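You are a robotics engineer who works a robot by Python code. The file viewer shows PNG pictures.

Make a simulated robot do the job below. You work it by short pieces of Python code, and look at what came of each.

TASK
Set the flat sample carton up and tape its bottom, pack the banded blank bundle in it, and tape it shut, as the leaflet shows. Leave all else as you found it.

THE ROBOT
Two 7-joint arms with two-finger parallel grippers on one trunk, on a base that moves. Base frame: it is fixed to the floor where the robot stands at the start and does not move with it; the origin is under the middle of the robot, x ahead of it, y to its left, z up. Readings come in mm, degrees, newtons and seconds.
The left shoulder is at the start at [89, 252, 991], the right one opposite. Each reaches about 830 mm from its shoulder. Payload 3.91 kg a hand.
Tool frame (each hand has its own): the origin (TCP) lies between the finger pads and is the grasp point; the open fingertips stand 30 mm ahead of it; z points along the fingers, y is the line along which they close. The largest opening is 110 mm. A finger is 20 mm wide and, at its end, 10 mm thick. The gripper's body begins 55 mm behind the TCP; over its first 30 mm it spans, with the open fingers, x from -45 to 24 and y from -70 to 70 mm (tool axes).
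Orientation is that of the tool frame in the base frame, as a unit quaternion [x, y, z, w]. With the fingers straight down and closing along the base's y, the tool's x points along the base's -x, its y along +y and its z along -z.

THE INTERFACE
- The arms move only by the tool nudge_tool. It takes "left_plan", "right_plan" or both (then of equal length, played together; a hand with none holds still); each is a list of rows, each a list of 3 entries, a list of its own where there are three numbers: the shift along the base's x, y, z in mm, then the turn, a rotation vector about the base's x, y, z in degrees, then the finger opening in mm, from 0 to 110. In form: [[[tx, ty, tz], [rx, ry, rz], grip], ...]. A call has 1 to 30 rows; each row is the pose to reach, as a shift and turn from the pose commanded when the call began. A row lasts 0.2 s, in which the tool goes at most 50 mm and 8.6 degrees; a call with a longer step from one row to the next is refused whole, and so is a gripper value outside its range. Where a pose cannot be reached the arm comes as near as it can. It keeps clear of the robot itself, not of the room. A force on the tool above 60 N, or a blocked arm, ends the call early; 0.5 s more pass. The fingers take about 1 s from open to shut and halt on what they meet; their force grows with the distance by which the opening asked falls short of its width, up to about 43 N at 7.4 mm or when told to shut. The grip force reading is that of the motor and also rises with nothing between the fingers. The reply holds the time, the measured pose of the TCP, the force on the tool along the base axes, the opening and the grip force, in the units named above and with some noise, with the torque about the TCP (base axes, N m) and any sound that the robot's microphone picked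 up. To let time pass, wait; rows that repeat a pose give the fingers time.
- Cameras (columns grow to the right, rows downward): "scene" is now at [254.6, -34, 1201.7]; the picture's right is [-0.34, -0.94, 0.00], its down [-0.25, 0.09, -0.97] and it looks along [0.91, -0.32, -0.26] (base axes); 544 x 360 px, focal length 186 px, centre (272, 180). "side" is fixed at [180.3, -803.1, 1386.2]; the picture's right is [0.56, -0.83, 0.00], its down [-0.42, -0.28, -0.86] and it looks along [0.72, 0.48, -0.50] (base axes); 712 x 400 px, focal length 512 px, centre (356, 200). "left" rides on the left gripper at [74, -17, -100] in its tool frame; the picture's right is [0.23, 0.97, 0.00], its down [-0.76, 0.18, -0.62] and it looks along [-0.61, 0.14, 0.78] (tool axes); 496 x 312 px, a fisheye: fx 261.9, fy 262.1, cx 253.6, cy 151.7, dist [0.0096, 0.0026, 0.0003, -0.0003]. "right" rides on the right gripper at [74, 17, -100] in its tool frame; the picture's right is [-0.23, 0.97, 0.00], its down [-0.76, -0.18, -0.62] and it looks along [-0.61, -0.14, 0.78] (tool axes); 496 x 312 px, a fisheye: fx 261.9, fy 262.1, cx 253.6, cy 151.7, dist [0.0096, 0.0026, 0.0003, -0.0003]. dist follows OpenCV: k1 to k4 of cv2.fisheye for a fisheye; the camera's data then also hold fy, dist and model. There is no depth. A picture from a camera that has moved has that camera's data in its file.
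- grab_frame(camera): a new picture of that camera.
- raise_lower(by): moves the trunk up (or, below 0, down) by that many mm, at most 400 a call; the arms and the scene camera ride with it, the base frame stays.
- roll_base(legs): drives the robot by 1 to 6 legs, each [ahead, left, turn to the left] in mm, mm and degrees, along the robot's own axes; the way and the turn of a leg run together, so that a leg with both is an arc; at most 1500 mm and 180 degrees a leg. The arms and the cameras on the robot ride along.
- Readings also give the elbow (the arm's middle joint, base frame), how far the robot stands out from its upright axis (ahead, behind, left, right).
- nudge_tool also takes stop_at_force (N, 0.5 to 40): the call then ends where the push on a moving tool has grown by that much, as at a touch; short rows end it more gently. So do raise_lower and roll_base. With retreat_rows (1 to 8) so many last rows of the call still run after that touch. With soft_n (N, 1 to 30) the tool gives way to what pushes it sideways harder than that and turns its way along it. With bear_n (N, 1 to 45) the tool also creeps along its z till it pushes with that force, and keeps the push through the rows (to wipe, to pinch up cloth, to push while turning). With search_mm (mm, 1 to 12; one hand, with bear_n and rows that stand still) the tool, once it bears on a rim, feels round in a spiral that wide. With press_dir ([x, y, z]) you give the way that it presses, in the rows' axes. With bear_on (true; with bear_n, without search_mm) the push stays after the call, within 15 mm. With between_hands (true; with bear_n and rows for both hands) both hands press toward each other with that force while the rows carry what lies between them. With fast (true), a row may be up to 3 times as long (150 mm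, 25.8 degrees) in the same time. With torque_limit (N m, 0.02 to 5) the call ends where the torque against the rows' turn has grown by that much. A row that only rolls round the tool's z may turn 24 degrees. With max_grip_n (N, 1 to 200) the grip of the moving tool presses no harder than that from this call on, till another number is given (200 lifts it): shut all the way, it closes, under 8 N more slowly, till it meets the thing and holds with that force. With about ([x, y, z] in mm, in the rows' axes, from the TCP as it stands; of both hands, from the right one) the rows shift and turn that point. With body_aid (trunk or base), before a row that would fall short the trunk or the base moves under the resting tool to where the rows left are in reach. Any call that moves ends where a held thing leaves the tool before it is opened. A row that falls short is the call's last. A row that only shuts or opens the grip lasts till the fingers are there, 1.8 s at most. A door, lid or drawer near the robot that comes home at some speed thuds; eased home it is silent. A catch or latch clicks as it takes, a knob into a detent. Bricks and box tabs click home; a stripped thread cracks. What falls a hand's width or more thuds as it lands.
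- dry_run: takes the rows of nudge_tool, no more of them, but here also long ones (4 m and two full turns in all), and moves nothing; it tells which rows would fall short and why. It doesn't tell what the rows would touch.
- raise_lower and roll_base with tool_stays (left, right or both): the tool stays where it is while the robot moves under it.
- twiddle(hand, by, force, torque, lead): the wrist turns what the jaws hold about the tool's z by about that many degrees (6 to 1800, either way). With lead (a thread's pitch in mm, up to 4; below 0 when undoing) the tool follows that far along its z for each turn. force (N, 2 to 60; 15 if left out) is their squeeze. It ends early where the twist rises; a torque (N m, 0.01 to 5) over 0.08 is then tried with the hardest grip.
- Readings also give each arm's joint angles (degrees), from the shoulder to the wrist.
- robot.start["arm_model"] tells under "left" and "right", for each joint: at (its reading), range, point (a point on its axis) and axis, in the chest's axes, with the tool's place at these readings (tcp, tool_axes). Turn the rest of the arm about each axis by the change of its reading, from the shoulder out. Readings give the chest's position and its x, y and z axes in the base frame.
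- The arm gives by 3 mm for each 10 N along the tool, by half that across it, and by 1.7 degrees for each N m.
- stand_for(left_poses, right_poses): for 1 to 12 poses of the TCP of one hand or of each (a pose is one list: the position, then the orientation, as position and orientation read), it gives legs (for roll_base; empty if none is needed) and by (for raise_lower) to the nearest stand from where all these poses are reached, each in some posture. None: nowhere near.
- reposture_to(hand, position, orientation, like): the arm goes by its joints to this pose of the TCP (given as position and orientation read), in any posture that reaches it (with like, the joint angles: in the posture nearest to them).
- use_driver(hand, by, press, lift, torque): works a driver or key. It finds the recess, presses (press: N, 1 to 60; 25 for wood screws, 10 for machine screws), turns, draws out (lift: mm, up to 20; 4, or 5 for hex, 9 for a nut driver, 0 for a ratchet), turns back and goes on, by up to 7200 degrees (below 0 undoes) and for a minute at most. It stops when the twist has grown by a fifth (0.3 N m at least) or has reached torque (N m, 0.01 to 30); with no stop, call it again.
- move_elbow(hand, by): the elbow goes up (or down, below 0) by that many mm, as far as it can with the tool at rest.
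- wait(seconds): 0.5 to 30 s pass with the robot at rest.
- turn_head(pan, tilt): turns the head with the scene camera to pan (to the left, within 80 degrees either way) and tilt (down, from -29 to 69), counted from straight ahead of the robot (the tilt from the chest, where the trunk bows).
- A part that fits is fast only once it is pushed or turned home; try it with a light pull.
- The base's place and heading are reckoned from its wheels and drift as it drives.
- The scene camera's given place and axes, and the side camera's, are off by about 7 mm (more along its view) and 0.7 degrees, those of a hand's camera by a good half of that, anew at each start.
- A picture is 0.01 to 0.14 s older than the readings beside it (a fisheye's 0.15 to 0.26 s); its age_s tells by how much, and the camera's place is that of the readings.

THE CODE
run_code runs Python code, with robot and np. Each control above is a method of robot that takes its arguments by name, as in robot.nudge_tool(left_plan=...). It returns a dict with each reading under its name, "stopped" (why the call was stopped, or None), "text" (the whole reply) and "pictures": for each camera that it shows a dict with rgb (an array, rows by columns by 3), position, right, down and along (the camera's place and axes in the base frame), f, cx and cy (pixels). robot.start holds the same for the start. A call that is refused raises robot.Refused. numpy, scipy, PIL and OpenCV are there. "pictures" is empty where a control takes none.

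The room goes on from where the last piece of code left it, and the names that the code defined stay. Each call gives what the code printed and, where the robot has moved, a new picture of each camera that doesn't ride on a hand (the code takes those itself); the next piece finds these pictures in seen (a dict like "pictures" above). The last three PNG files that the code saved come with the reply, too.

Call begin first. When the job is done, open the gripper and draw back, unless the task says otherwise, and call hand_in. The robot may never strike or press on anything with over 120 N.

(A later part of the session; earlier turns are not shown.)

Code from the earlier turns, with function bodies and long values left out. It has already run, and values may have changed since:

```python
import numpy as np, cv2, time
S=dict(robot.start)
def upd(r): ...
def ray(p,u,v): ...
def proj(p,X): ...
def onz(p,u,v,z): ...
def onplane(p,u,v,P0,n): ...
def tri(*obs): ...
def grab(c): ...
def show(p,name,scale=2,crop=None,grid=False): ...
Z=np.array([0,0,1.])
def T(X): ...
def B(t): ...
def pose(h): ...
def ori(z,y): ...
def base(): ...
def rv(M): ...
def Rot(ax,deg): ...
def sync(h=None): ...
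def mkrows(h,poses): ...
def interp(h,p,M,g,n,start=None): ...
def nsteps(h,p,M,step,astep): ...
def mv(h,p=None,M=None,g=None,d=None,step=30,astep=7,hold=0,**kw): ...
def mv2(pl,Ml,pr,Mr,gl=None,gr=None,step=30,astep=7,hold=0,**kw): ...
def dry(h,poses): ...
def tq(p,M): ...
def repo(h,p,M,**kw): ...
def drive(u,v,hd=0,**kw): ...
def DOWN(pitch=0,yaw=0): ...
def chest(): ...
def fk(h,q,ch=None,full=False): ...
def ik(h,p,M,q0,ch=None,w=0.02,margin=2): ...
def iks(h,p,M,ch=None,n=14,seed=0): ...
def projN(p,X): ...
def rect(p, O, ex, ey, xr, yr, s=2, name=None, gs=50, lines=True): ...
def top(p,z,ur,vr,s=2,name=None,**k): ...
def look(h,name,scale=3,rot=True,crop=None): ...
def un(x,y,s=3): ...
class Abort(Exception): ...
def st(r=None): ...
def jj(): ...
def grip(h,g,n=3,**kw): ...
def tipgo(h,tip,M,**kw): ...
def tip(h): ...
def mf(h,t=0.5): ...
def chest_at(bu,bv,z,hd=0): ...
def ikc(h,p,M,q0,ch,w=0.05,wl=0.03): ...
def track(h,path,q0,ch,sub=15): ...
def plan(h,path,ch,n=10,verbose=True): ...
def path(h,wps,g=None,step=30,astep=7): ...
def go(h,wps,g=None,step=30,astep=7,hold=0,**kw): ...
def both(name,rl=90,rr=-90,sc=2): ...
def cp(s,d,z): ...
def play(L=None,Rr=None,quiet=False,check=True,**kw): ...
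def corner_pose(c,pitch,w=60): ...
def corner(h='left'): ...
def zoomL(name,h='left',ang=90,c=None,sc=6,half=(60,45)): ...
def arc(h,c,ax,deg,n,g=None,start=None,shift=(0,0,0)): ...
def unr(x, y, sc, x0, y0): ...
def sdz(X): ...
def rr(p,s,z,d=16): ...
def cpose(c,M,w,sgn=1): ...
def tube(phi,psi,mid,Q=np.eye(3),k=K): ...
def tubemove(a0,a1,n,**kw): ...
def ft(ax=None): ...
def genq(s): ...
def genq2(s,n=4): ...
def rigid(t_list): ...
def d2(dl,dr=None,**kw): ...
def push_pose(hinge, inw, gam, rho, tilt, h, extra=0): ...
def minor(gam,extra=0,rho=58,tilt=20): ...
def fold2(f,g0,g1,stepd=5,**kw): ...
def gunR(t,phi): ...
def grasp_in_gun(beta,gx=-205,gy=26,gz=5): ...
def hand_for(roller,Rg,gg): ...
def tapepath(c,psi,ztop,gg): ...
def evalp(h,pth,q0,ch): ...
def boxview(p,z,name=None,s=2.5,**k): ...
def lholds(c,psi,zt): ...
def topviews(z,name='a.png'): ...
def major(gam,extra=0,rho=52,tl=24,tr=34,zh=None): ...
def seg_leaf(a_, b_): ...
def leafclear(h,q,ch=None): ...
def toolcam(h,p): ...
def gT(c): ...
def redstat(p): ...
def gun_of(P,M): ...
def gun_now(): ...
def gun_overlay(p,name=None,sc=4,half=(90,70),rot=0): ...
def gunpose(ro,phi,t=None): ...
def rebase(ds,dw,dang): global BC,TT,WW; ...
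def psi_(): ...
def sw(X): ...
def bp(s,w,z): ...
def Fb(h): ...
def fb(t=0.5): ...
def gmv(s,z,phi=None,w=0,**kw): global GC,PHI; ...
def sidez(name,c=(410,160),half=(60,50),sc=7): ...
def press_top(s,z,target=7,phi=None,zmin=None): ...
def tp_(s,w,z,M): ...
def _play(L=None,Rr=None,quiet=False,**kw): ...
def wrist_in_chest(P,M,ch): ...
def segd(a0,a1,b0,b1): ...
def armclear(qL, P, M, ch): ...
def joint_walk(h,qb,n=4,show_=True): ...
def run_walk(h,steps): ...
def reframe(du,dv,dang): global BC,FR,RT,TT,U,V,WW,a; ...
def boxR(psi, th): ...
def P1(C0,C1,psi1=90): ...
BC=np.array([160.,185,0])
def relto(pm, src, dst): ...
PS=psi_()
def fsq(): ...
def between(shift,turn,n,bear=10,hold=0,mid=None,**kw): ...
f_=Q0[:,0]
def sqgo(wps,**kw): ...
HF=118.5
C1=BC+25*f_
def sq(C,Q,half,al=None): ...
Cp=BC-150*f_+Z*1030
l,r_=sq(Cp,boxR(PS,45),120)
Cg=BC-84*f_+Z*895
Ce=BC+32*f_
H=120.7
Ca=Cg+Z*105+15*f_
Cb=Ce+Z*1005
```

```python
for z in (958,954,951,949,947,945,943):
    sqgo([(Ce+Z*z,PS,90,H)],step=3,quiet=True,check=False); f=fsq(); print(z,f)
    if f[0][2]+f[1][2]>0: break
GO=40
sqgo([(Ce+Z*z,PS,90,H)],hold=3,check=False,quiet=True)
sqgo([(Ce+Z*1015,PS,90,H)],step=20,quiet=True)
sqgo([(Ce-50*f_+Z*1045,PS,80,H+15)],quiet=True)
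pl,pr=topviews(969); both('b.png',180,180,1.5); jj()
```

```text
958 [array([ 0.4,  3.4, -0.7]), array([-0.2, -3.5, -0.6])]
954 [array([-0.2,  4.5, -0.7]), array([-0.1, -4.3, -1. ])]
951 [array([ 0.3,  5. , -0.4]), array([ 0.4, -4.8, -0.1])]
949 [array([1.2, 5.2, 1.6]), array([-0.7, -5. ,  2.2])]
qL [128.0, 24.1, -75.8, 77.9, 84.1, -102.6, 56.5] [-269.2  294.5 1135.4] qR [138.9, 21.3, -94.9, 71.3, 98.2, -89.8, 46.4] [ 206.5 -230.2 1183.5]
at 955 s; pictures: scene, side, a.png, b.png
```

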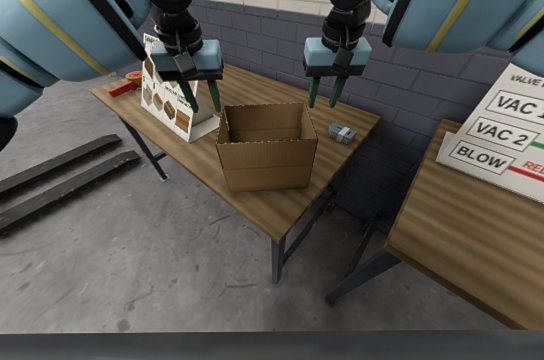

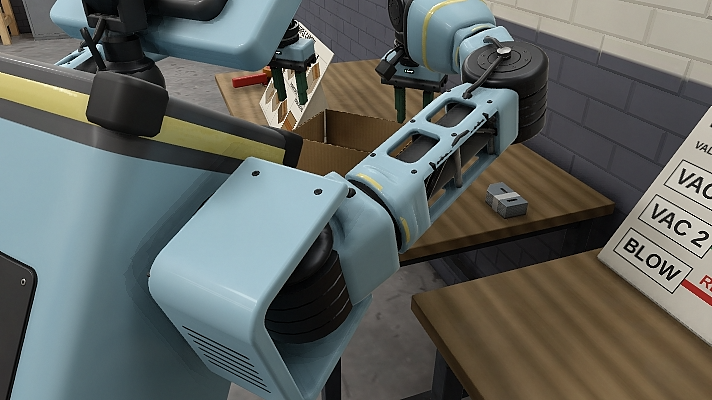

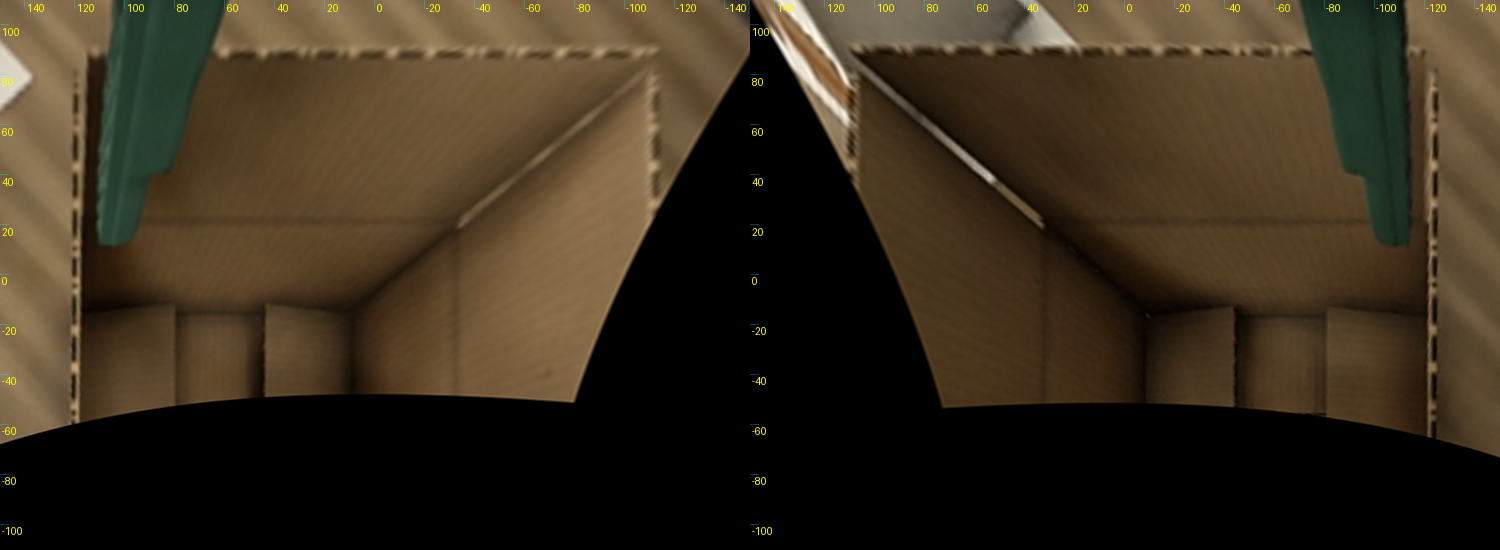

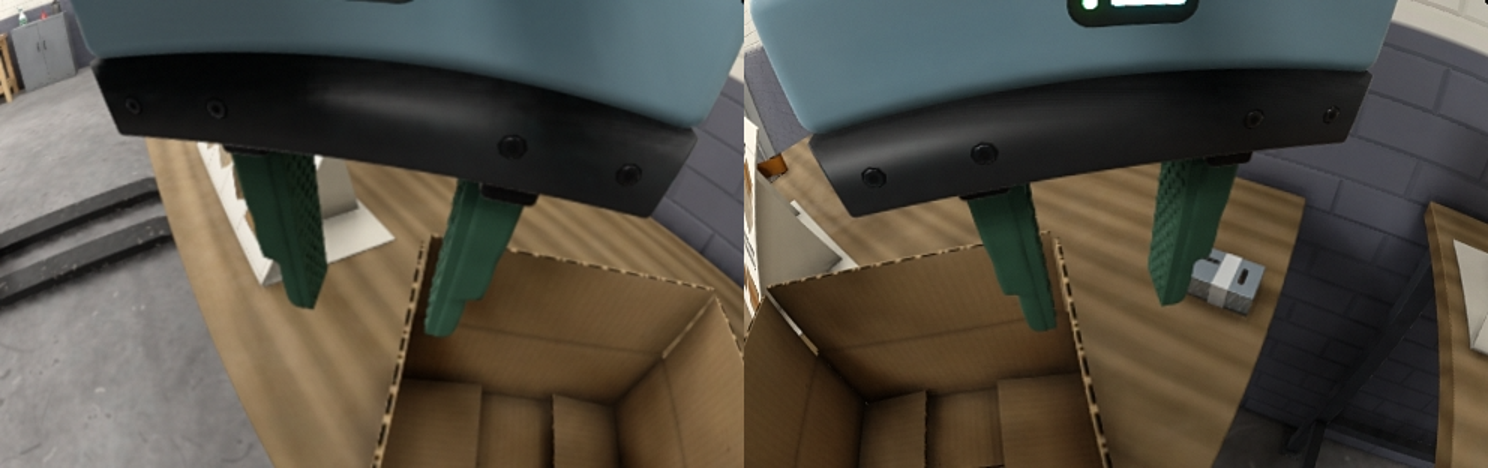

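```python
rebase(-2,3,0)
def rel(ah,lf,z,M):
    bu,bv,hd=base(); Q=Rot(Z,hd); return (np.array([bu,bv,0])+Q@np.array([ah,lf,z]),Q@M)
r=upd(robot.raise_lower(by=50)); sync()
mv2(*rel(360,330,1120,DOWN(25,-20)),*rel(420,-260,1110,DOWN(15,30)),gl=60,gr=85); jj()
drive(-460,-200,15); drive(-450,305,15); drive(-215,305,15)
print(chest()[0]); st()
```

```text
BC [158.  207.1   0. ] psi 43.56
  >> stops so far: 3
L [-269.4  253.4 1123.5] z [0.39, 0.17, -0.9] y [-0.39, 0.92, 0.0] F [-0.6  0.9 -0.1] w 59.3 g 0.0
R [ 175.1 -136.4 1109.1] z [0.08, 0.25, -0.97] y [-0.96, 0.3, 0.0] F [ 0.  -0.2 -0.4] w 84.9 g 0.1
qL [119.7, 84.6, -56.4, 137.5, 103.1, -93.6, 35.5] [-615.1  275.  1158.1] qR [121.1, 61.1, -64.6, 124.5, 100.4, -100.5, 35.1] [ 231.2 -452.4 1167.4]
base [-452.1 -200.5   15.3] None
base [-442.2  292.7   15.5] None
base [-221.6  303.7   14.5] None
[-180.   318.5 1147.2]
L [  39.4  719.6 1121.8] z [0.42, -0.03, -0.9] y [0.09, 1.0, 0.0] F [ 0.6 -0.4  1. ] w 59.3 g 0.0
R [ 250.3  165.8 1108.6] z [0.18, 0.18, -0.97] y [-0.71, 0.71, -0.0] F [ 0.2 -0.5  0.9] w 84.9 g 0.2
at 969 s; pictures: scene, side
```

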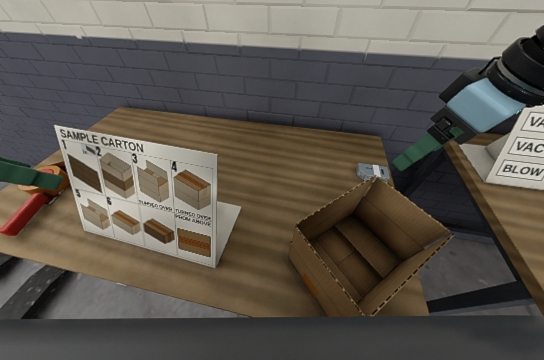

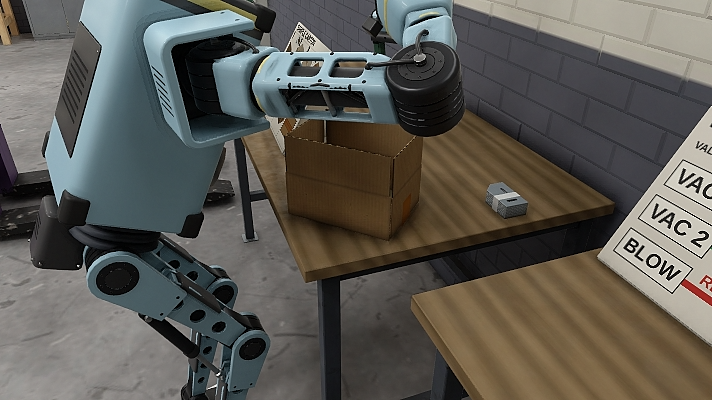

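```python
ps=gT('scene'); print('bundle',onz(ps,373,170,812))
try: go('right',[([400,120,1060],DOWN(0,70)),([470,110,960],DOWN(0,90))])
except Abort as e: print(e)
jj(); pr=gT('right'); top(pr,812,(400,580),(10,210),4,'a.png',gs=20,lines=False); show(gT('side'),'b.png',2)
```

```text
bundle [499.6 121.2 812. ]
  >> stops so far: 3
L [  39.5  717.5 1122.1] z [0.43, -0.03, -0.9] y [0.09, 1.0, 0.0] F [0.4 0.1 0.2] w 59.3 g 0.0
R [467.4 108.9 960.1] z [-0.01, 0.0, -1.0] y [-1.0, -0.0, 0.01] F [ 0.2 -0.8  0.8] w 84.9 g 0.1
qL [119.8, 84.6, -56.2, 137.4, 103.2, -93.7, 35.4] [-254.7  896.7 1159.1] qR [113.0, 43.5, -81.0, 66.8, 85.2, -95.0, -52.4] [ 206.4  -57.9 1126.7]
at 972 s; pictures: scene, side, a.png, b.png
```

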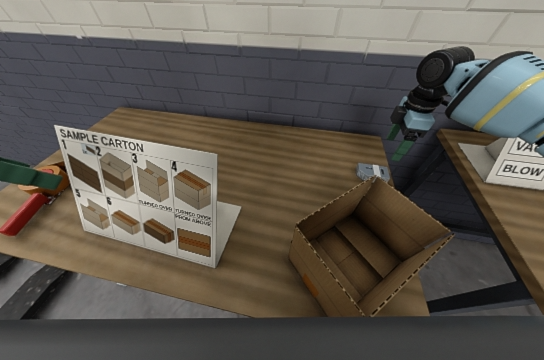

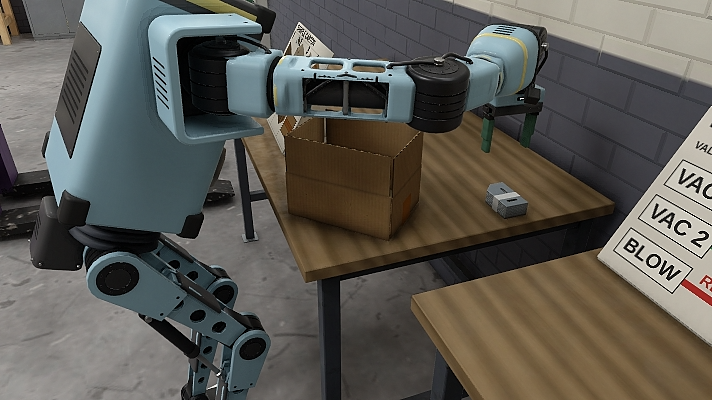

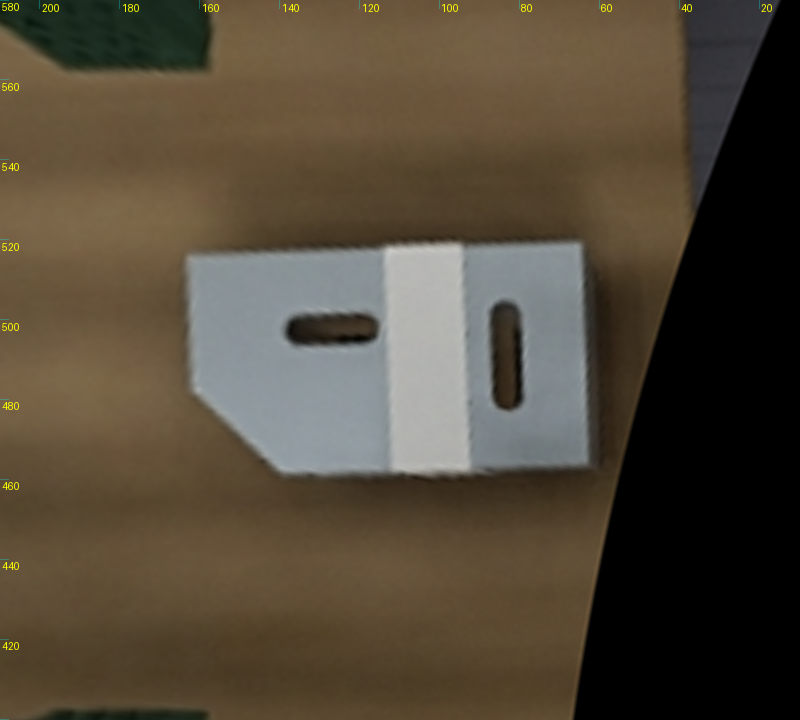

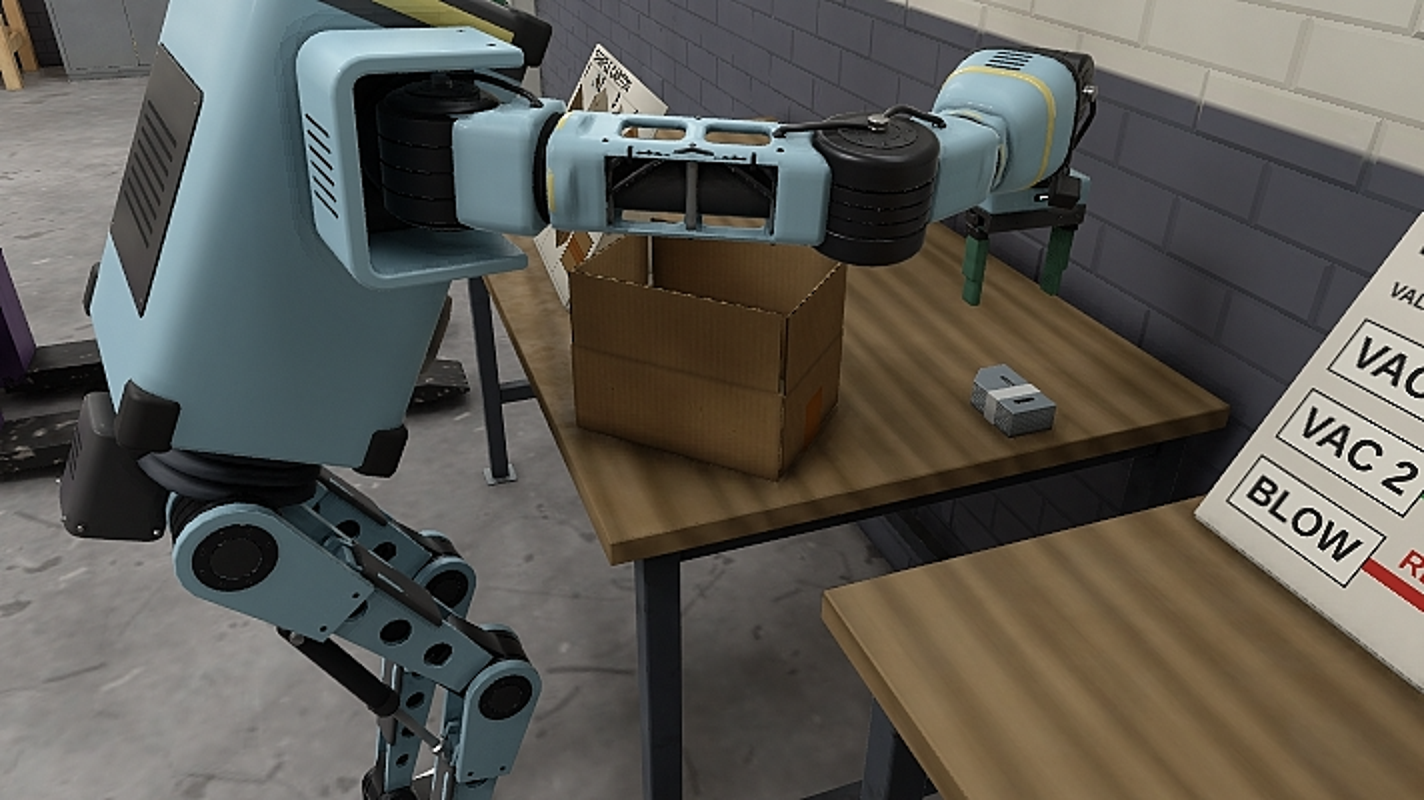

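```python
Mb=DOWN(0,91.7)
mv('right',[491,111,875],Mb,quiet=True); jj()
pr=gT('right'); top(pr,812,(420,560),(40,190),4,'a.png',gs=20,lines=False)
r=mv('right',[491,111,817],Mb,step=10,stop_at_force=6); jj(); look('right','b.png',2)
```

```text
qL [119.8, 84.7, -56.3, 137.4, 103.2, -93.7, 35.4] [-254.7  896.7 1159.1] qR [105.3, 38.6, -81.2, 56.7, 81.9, -86.6, -59.4] [ 214.9  -28.9 1088.2]
  >> stops so far: 3
L [  39.7  717.6 1121.8] z [0.43, -0.03, -0.9] y [0.09, 1.0, 0.0] F [-0.5  0.3 -1.2] w 59.3 g 0.0
R [489.5 108.3 814.8] z [-0.0, 0.0, -1.0] y [-1.0, -0.03, 0.0] F [ 1.2 -0.4  0.3] w 84.9 g 0.0
qL [119.8, 84.7, -56.3, 137.4, 103.2, -93.7, 35.4] [-254.7  896.7 1159.1] qR [101.0, 36.1, -83.4, 51.5, 82.0, -80.1, -61.7] [ 215.3  -19.6 1064.1]
at 976 s; pictures: scene, side, a.png, b.png
```

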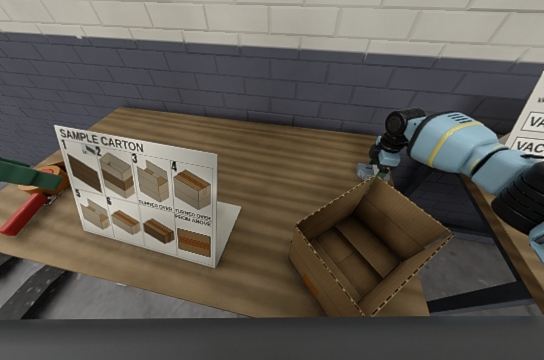

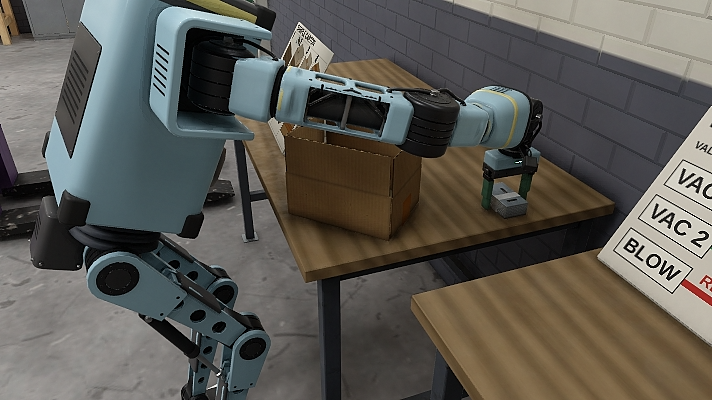

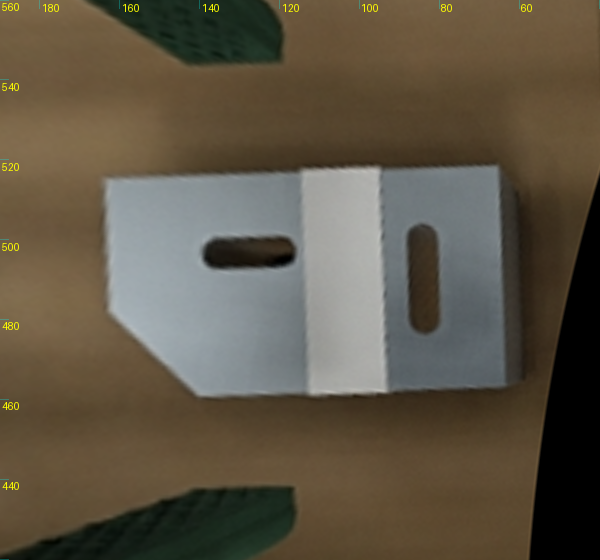

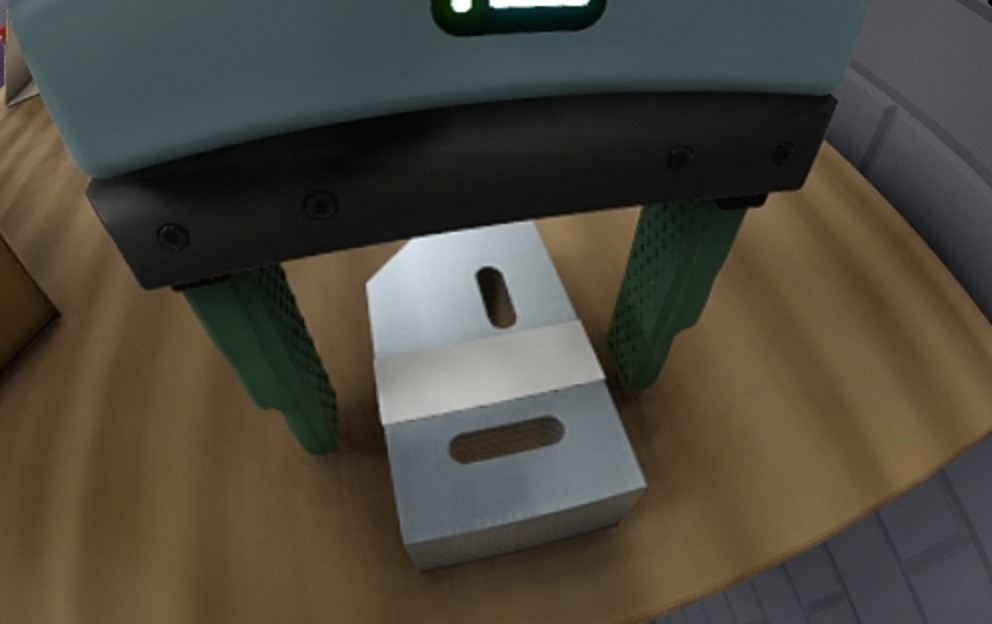

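```python
mv('right',d=[0,2,0],quiet=True); grip('right',0,4); gp=pose('right')
mv('right',d=[0,0,25],step=8,quiet=True); ft()
mv('right',[480,112,1050],step=25,quiet=True); ft(); st(); jj(); look('right','b.png',2); print(gp[0])
```

```text
>> left_mean force: [0.31, 0.18, 0.05]
  >> right_mean force: [1.67, -0.63, -0.07]
  >> stops so far: 3
L [  39.6  717.5 1121.8] z [0.43, -0.03, -0.9] y [0.09, 1.0, 0.0] F [-0.4 -0.3  0.6] w 59.3 g 0.0
R [488.7 112.5 816.3] z [0.0, 0.0, -1.0] y [-1.0, -0.03, -0.0] F [2.7 1.5 0.3] w 55.8 g 43.1
l [ 0.4 -0.3 -0.1] [-0.03, 0.01, 0.02] r [  0.1  -0.1 -12.2] [-0.03, 0.01, 0.02]
l [-0.2  0.2  0.2] [-0.0, -0.01, -0.01] r [ -0.1  -0.3 -12.4] [0.02, 0.01, -0.01]
L [  40.3  718.6 1123.3] z [0.42, -0.03, -0.9] y [0.09, 1.0, 0.0] F [0.4 0.3 0. ] w 59.3 g 0.0
R [ 478.3  111.9 1049.9] z [-0.0, 0.0, -1.0] y [-1.0, -0.03, 0.0] F [ -0.1  -0.1 -11.6] w 55.8 g 42.8
qL [120.2, 84.5, -55.9, 137.2, 103.5, -94.1, 35.5] [-253.9  898.  1157.5] qR [122.0, 39.4, -78.8, 59.4, 86.2, -104.5, -57.1] [ 216.   -32.7 1165.4]
[488.7 112.5 816.3]
at 983 s; pictures: scene, side, b.png
```

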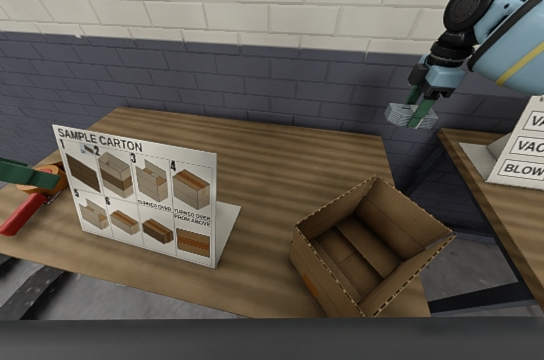

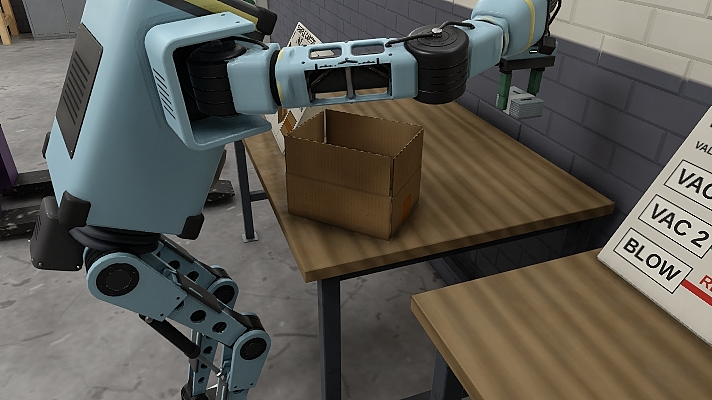

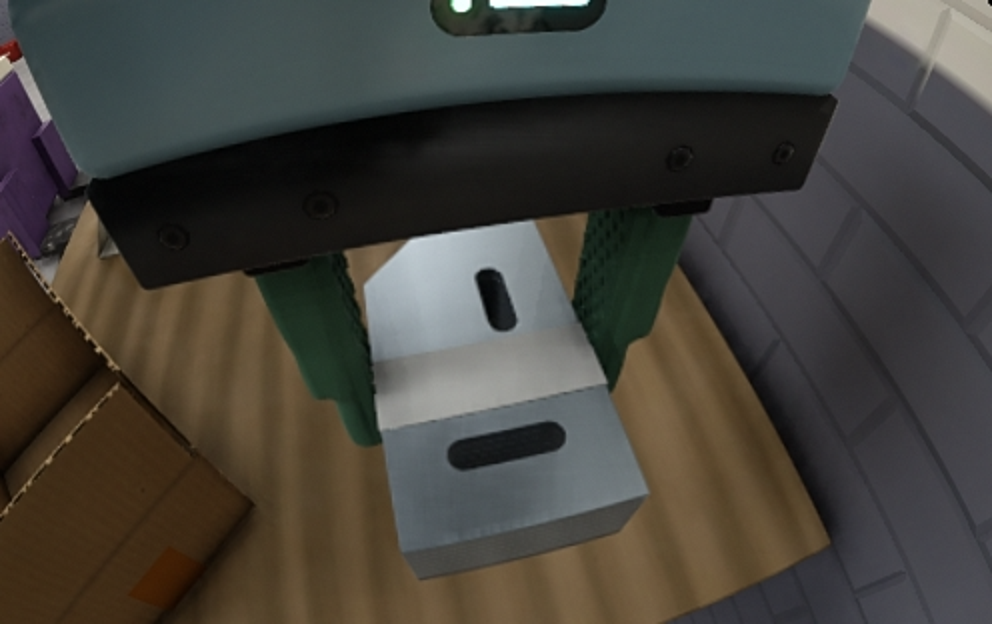

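```python
r=upd(robot.roll_base(legs=[[-130,0,0]])); sync()
r=upd(robot.raise_lower(by=1235-chest()[0][2],tool_stays='both')); sync(); print(base(),chest()[0])
ps=gT('scene'); top(ps,967,(-20,340),(40,400),2,'a.png',gs=20,lines=False)
mv('right',[BC[0]+5,BC[1]+10,1040],DOWN(0,135)); jj()
pr=gT('right'); boxview(pr,967,'b.png',3)
```

```text
(np.float64(-346.59890718849135), np.float64(273.5993500077725), np.float64(14.5)) [-341.3  274.9 1239.3]
  >> stops so far: 3
L [ -83.9  685.4 1122.1] z [0.42, -0.03, -0.9] y [0.09, 1.0, 0.0] F [-0.3  0.9  1. ] w 59.3 g 0.0
R [ 161.3  216.1 1038.2] z [-0.0, -0.0, -1.0] y [-0.71, -0.71, 0.0] F [  0.7  -0.4 -12.9] w 55.8 g 42.7
qL [99.9, 86.1, -73.4, 138.3, 85.8, -77.9, 33.6] [-423.2  853.4 1241.8] qR [98.1, 39.0, -84.4, 100.3, 86.5, -93.1, -59.1] [  53.4  -70.8 1213.3]
at 990 s; pictures: scene, side, a.png, b.png
```

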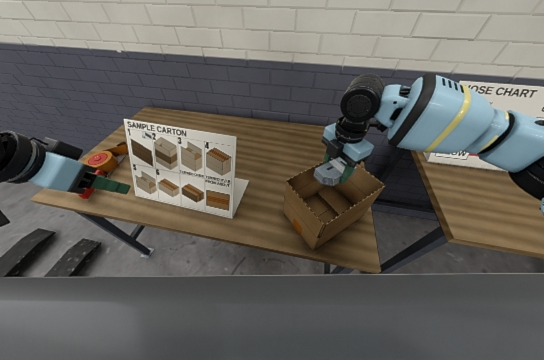

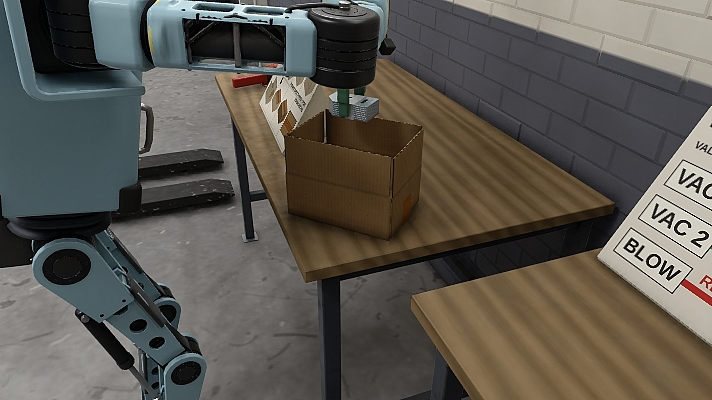

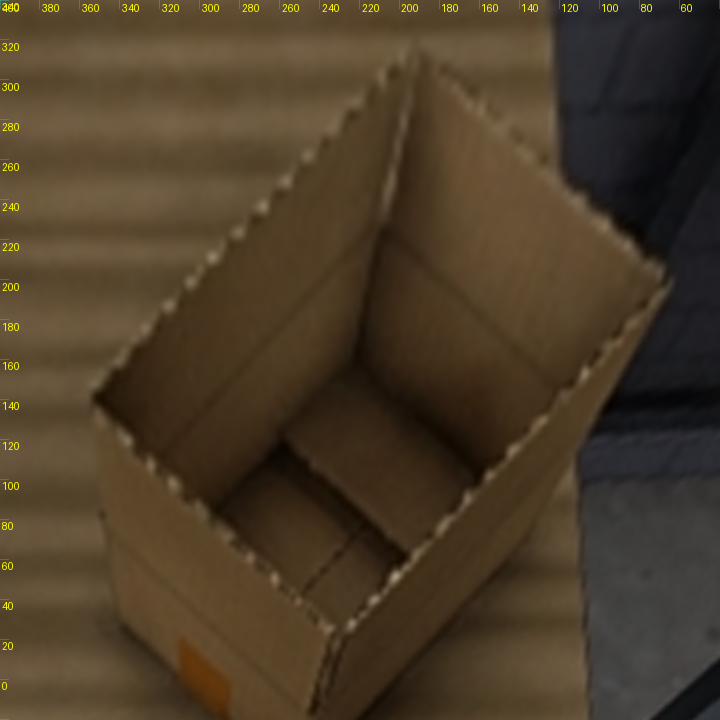

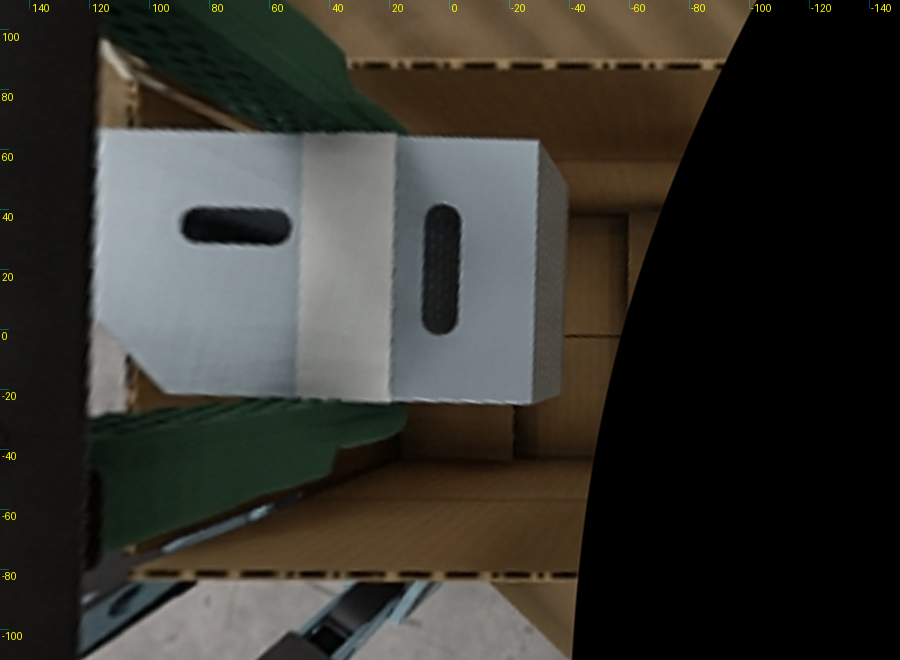

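```python
boxview(pr,798,'a.png',3)
rebase(0,3.2,0)
Mb=DOWN(0,180-psi_())
mv('right',bp(0,0,1000),Mb,quiet=True)
r=upd(robot.move_elbow(hand='right',by=90)); st(r); jj()
r=mv('right',bp(0,0,910),Mb,step=15,stop_at_force=3); jj(); look('right','b.png',2); sidez('c.png',(370,130),(150,110),3)
```

```text
BC [160.2 209.4   0. ] psi 43.56
  >> stops so far: 3
L [ -84.   685.4 1122.5] z [0.42, -0.03, -0.9] y [0.09, 1.0, 0.0] F [1.  0.5 0.3] w 59.3 g 0.2
R [158.1 208.9 999.4] z [0.0, -0.0, -1.0] y [-0.69, -0.72, -0.0] F [  0.3   0.7 -12.7] w 55.8 g 42.0
qL [99.9, 86.1, -73.4, 138.3, 85.8, -77.9, 33.6] [-423.2  853.4 1241.8] qR [115.1, 37.2, -114.1, 101.0, 96.3, -71.9, -60.7] [  56.8  -65.5 1281.8]
  >> stops so far: 3
L [ -84.   685.4 1122.9] z [0.43, -0.03, -0.9] y [0.08, 1.0, 0.0] F [-0.1  0.1 -1. ] w 59.3 g 0.1
R [157.9 209.1 911. ] z [0.0, -0.0, -1.0] y [-0.69, -0.72, -0.0] F [  0.2  -0.8 -12.3] w 55.8 g 43.1
qL [100.0, 86.1, -73.3, 138.3, 85.8, -77.9, 33.6] [-423.2  853.4 1241.8] qR [106.3, 34.4, -117.9, 96.6, 89.3, -63.7, -59.7] [  64.6  -49.1 1236.4]
at 996 s; pictures: scene, side, a.png, b.png, c.png
```

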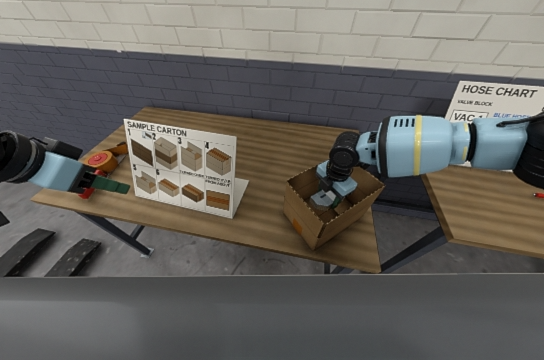

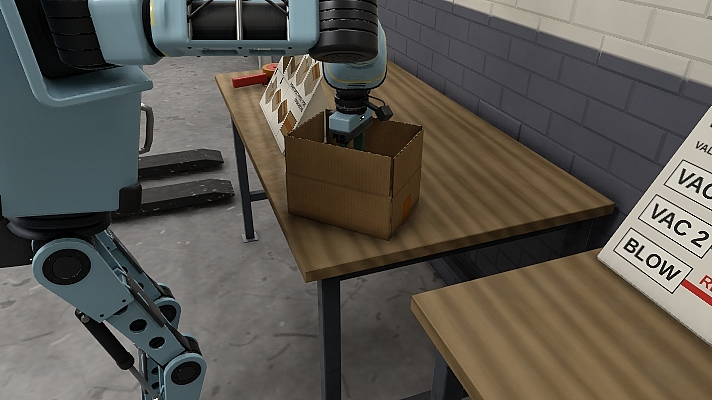

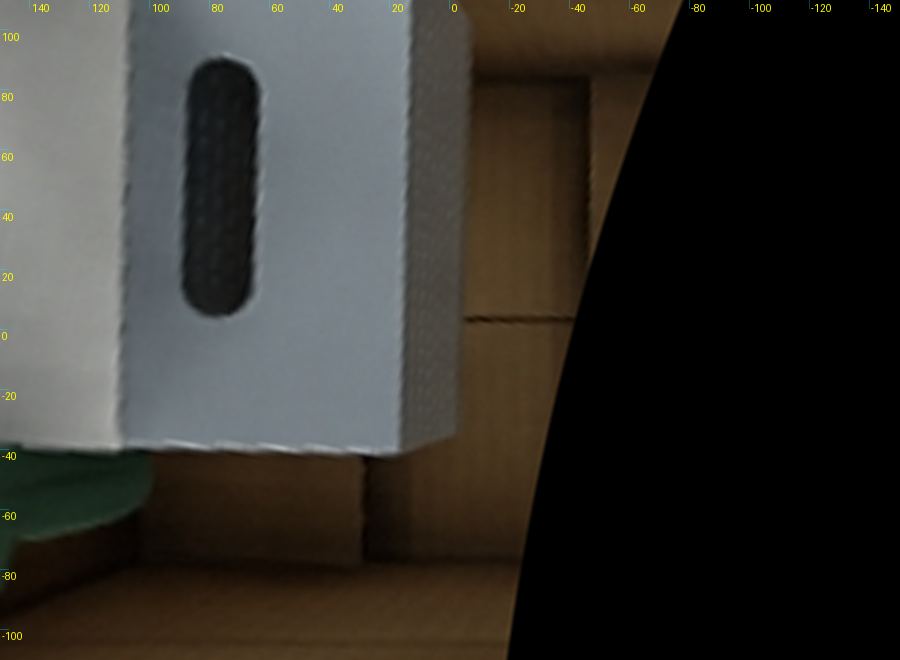

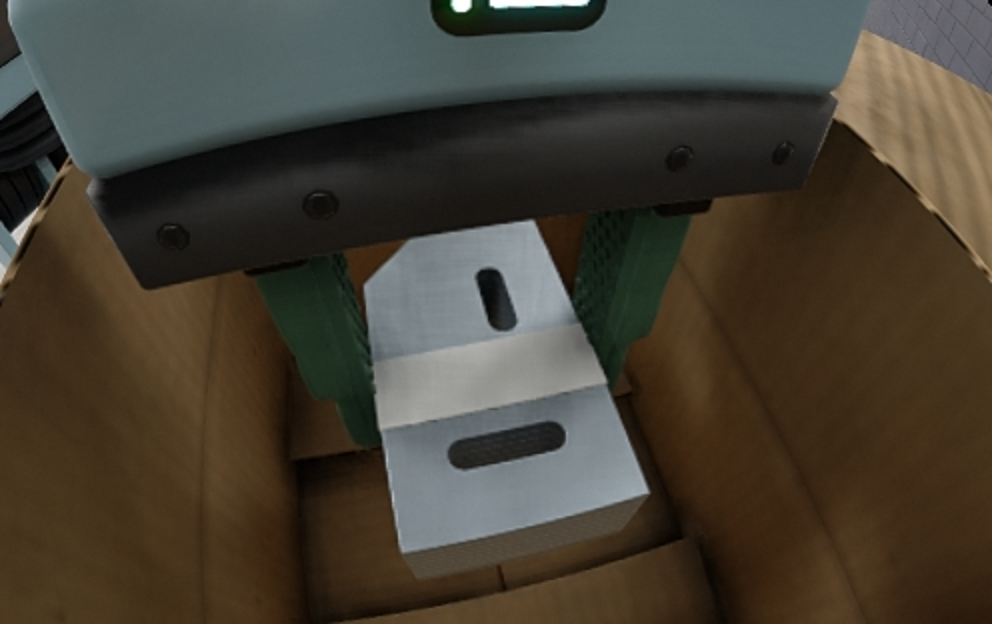

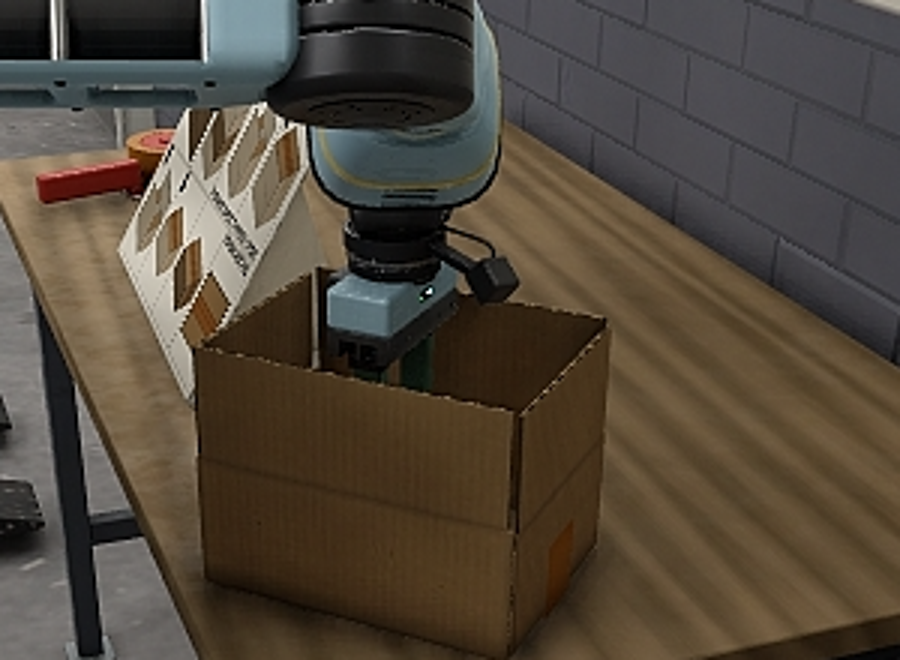

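```python
rebase(-8.5,0,0)
mv('right',bp(-1.5,1,900),Mb,step=8,quiet=True)
r=mv('right',bp(-1.5,1,850),Mb,step=10,stop_at_force=3,quiet=True); print(r['stopped']); jj()
look('right','a.png',2)
if not r['stopped']:
    for z in (842,836,831,827,824,822,820.5,819):
        mv('right',bp(-1.5,1,z),Mb,step=3,quiet=True,check=False); f=mf('right'); print(z,pose('right')[0][2].round(1),f)
        if f[2]>-1.5: break
look('right','b.png',2); sidez('c.png',(370,130),(150,110),3); jj()
```

```text
BC [166.3 203.5   0. ] psi 43.56
None
qL [99.9, 86.1, -73.4, 138.3, 85.8, -77.9, 33.6] [-423.2  853.4 1241.8] qR [99.5, 32.3, -119.3, 89.7, 86.2, -58.7, -62.1] [  64.5  -38.8 1200.2]
842 842.2 [  0.   -0.  -12.2]
836 836.7 [  0.1   0.2 -12.4]
831 831.7 [-0.2 -0.1 -9.4]
827 829.3 [ 2.   1.3 -7.1]
824 825.6 [ 0.3  0.5 -7.2]
822 824.1 [ 0.6 -2.5 -3.7]
820.5 824.0 [ 0.3 -3.5 -0.8]
qL [99.5, 86.0, -73.7, 138.2, 85.5, -77.7, 33.6] [-423.6  858.4 1242.1] qR [95.8, 30.6, -119.6, 85.6, 85.7, -56.5, -63.7] [  60.4  -31.4 1184.8]
at 1008 s; pictures: scene, side, a.png, b.png, c.png
```

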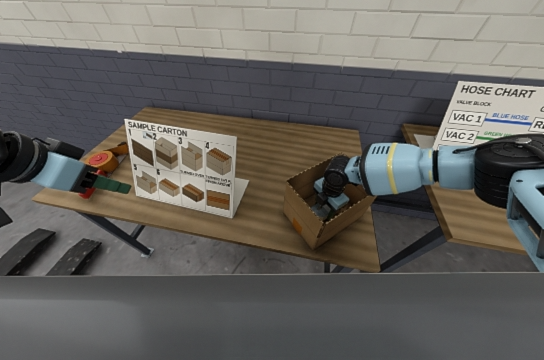

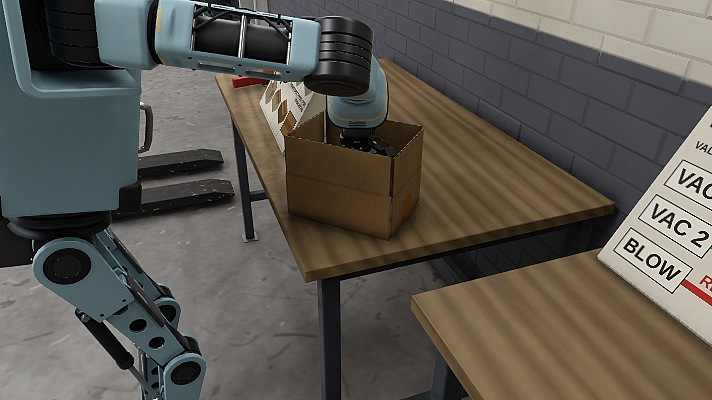

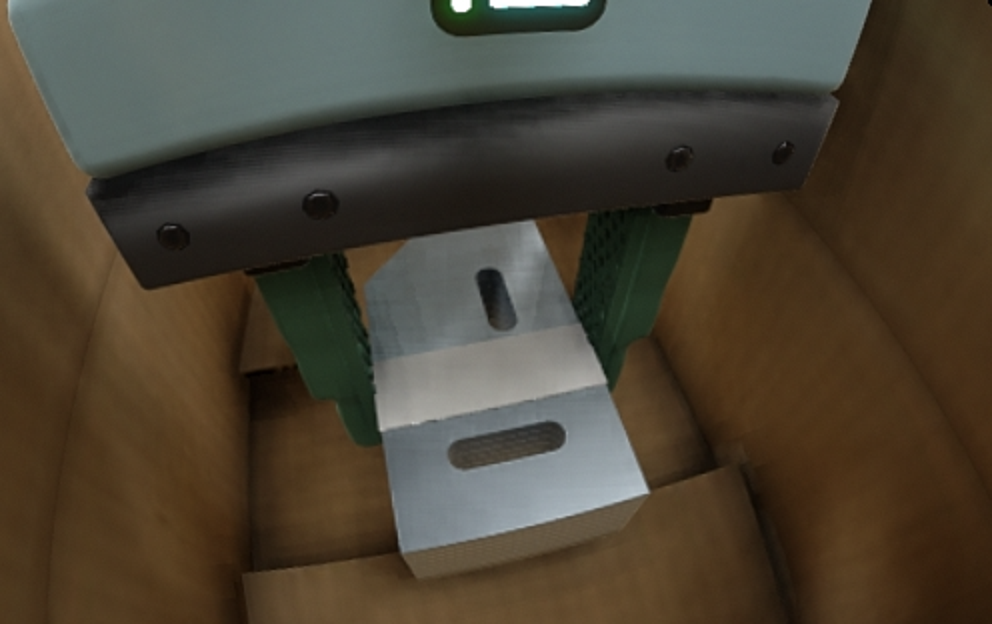

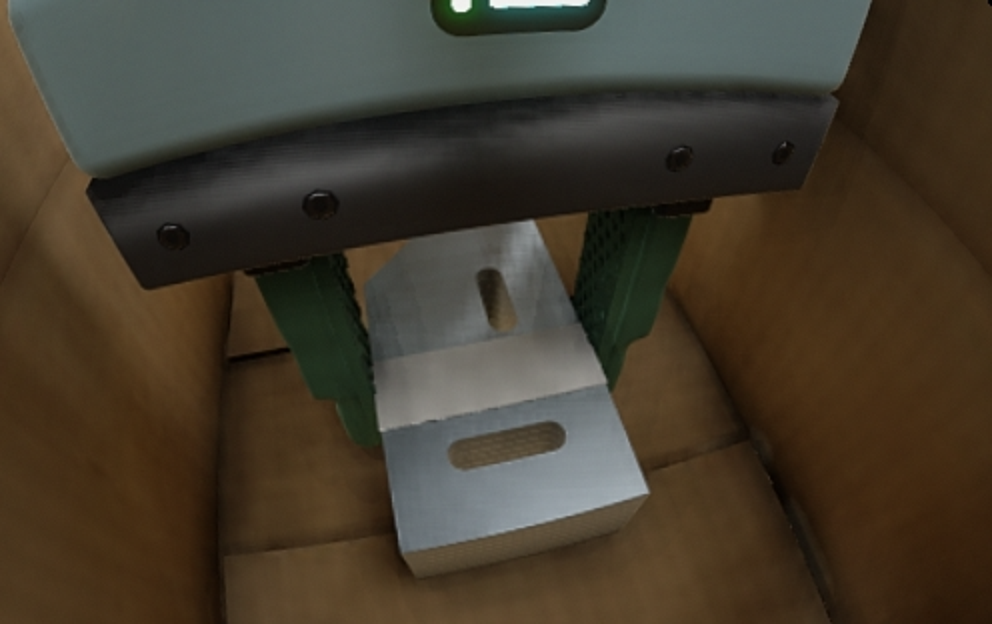

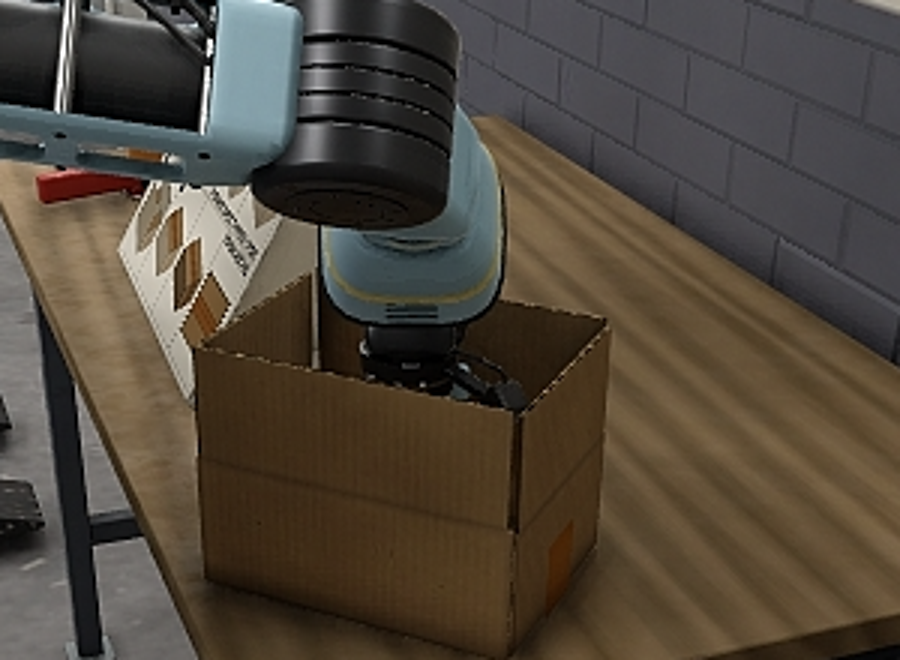

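```python
mv('right',bp(-0.5,1,822),Mb,quiet=True,check=False); grip('right',72,3)
mv('right',bp(3,1,900),Mb,step=12,quiet=True); mv('right',bp(3,1,1050),Mb,step=25,quiet=True)
pr=gT('right'); boxview(pr,819,'a.png',3); look('right','b.png',2); jj()
```

```text
>> left_mean force: [0.06, 0.01, 0.48]
  >> right_mean force: [0.04, -0.17, -1.78]
  >> stops so far: 3
L [ -85.3  686.3 1122.4] z [0.43, -0.03, -0.9] y [0.09, 1.0, 0.0] F [-0.1  0.8  0.1] w 59.3 g 0.0
R [165.5 203.9 822.8] z [-0.0, 0.0, -1.0] y [-0.69, -0.72, 0.0] F [-0.9  0.5  0.3] w 72.2 g 0.0
qL [100.0, 86.1, -73.2, 138.4, 85.9, -78.0, 33.6] [-424.2  855.9 1240.6] qR [119.6, 38.4, -111.3, 100.4, 100.9, -77.1, -63.0] [  47.1  -72.8 1302.4]
at 1014 s; pictures: scene, side, a.png, b.png
```

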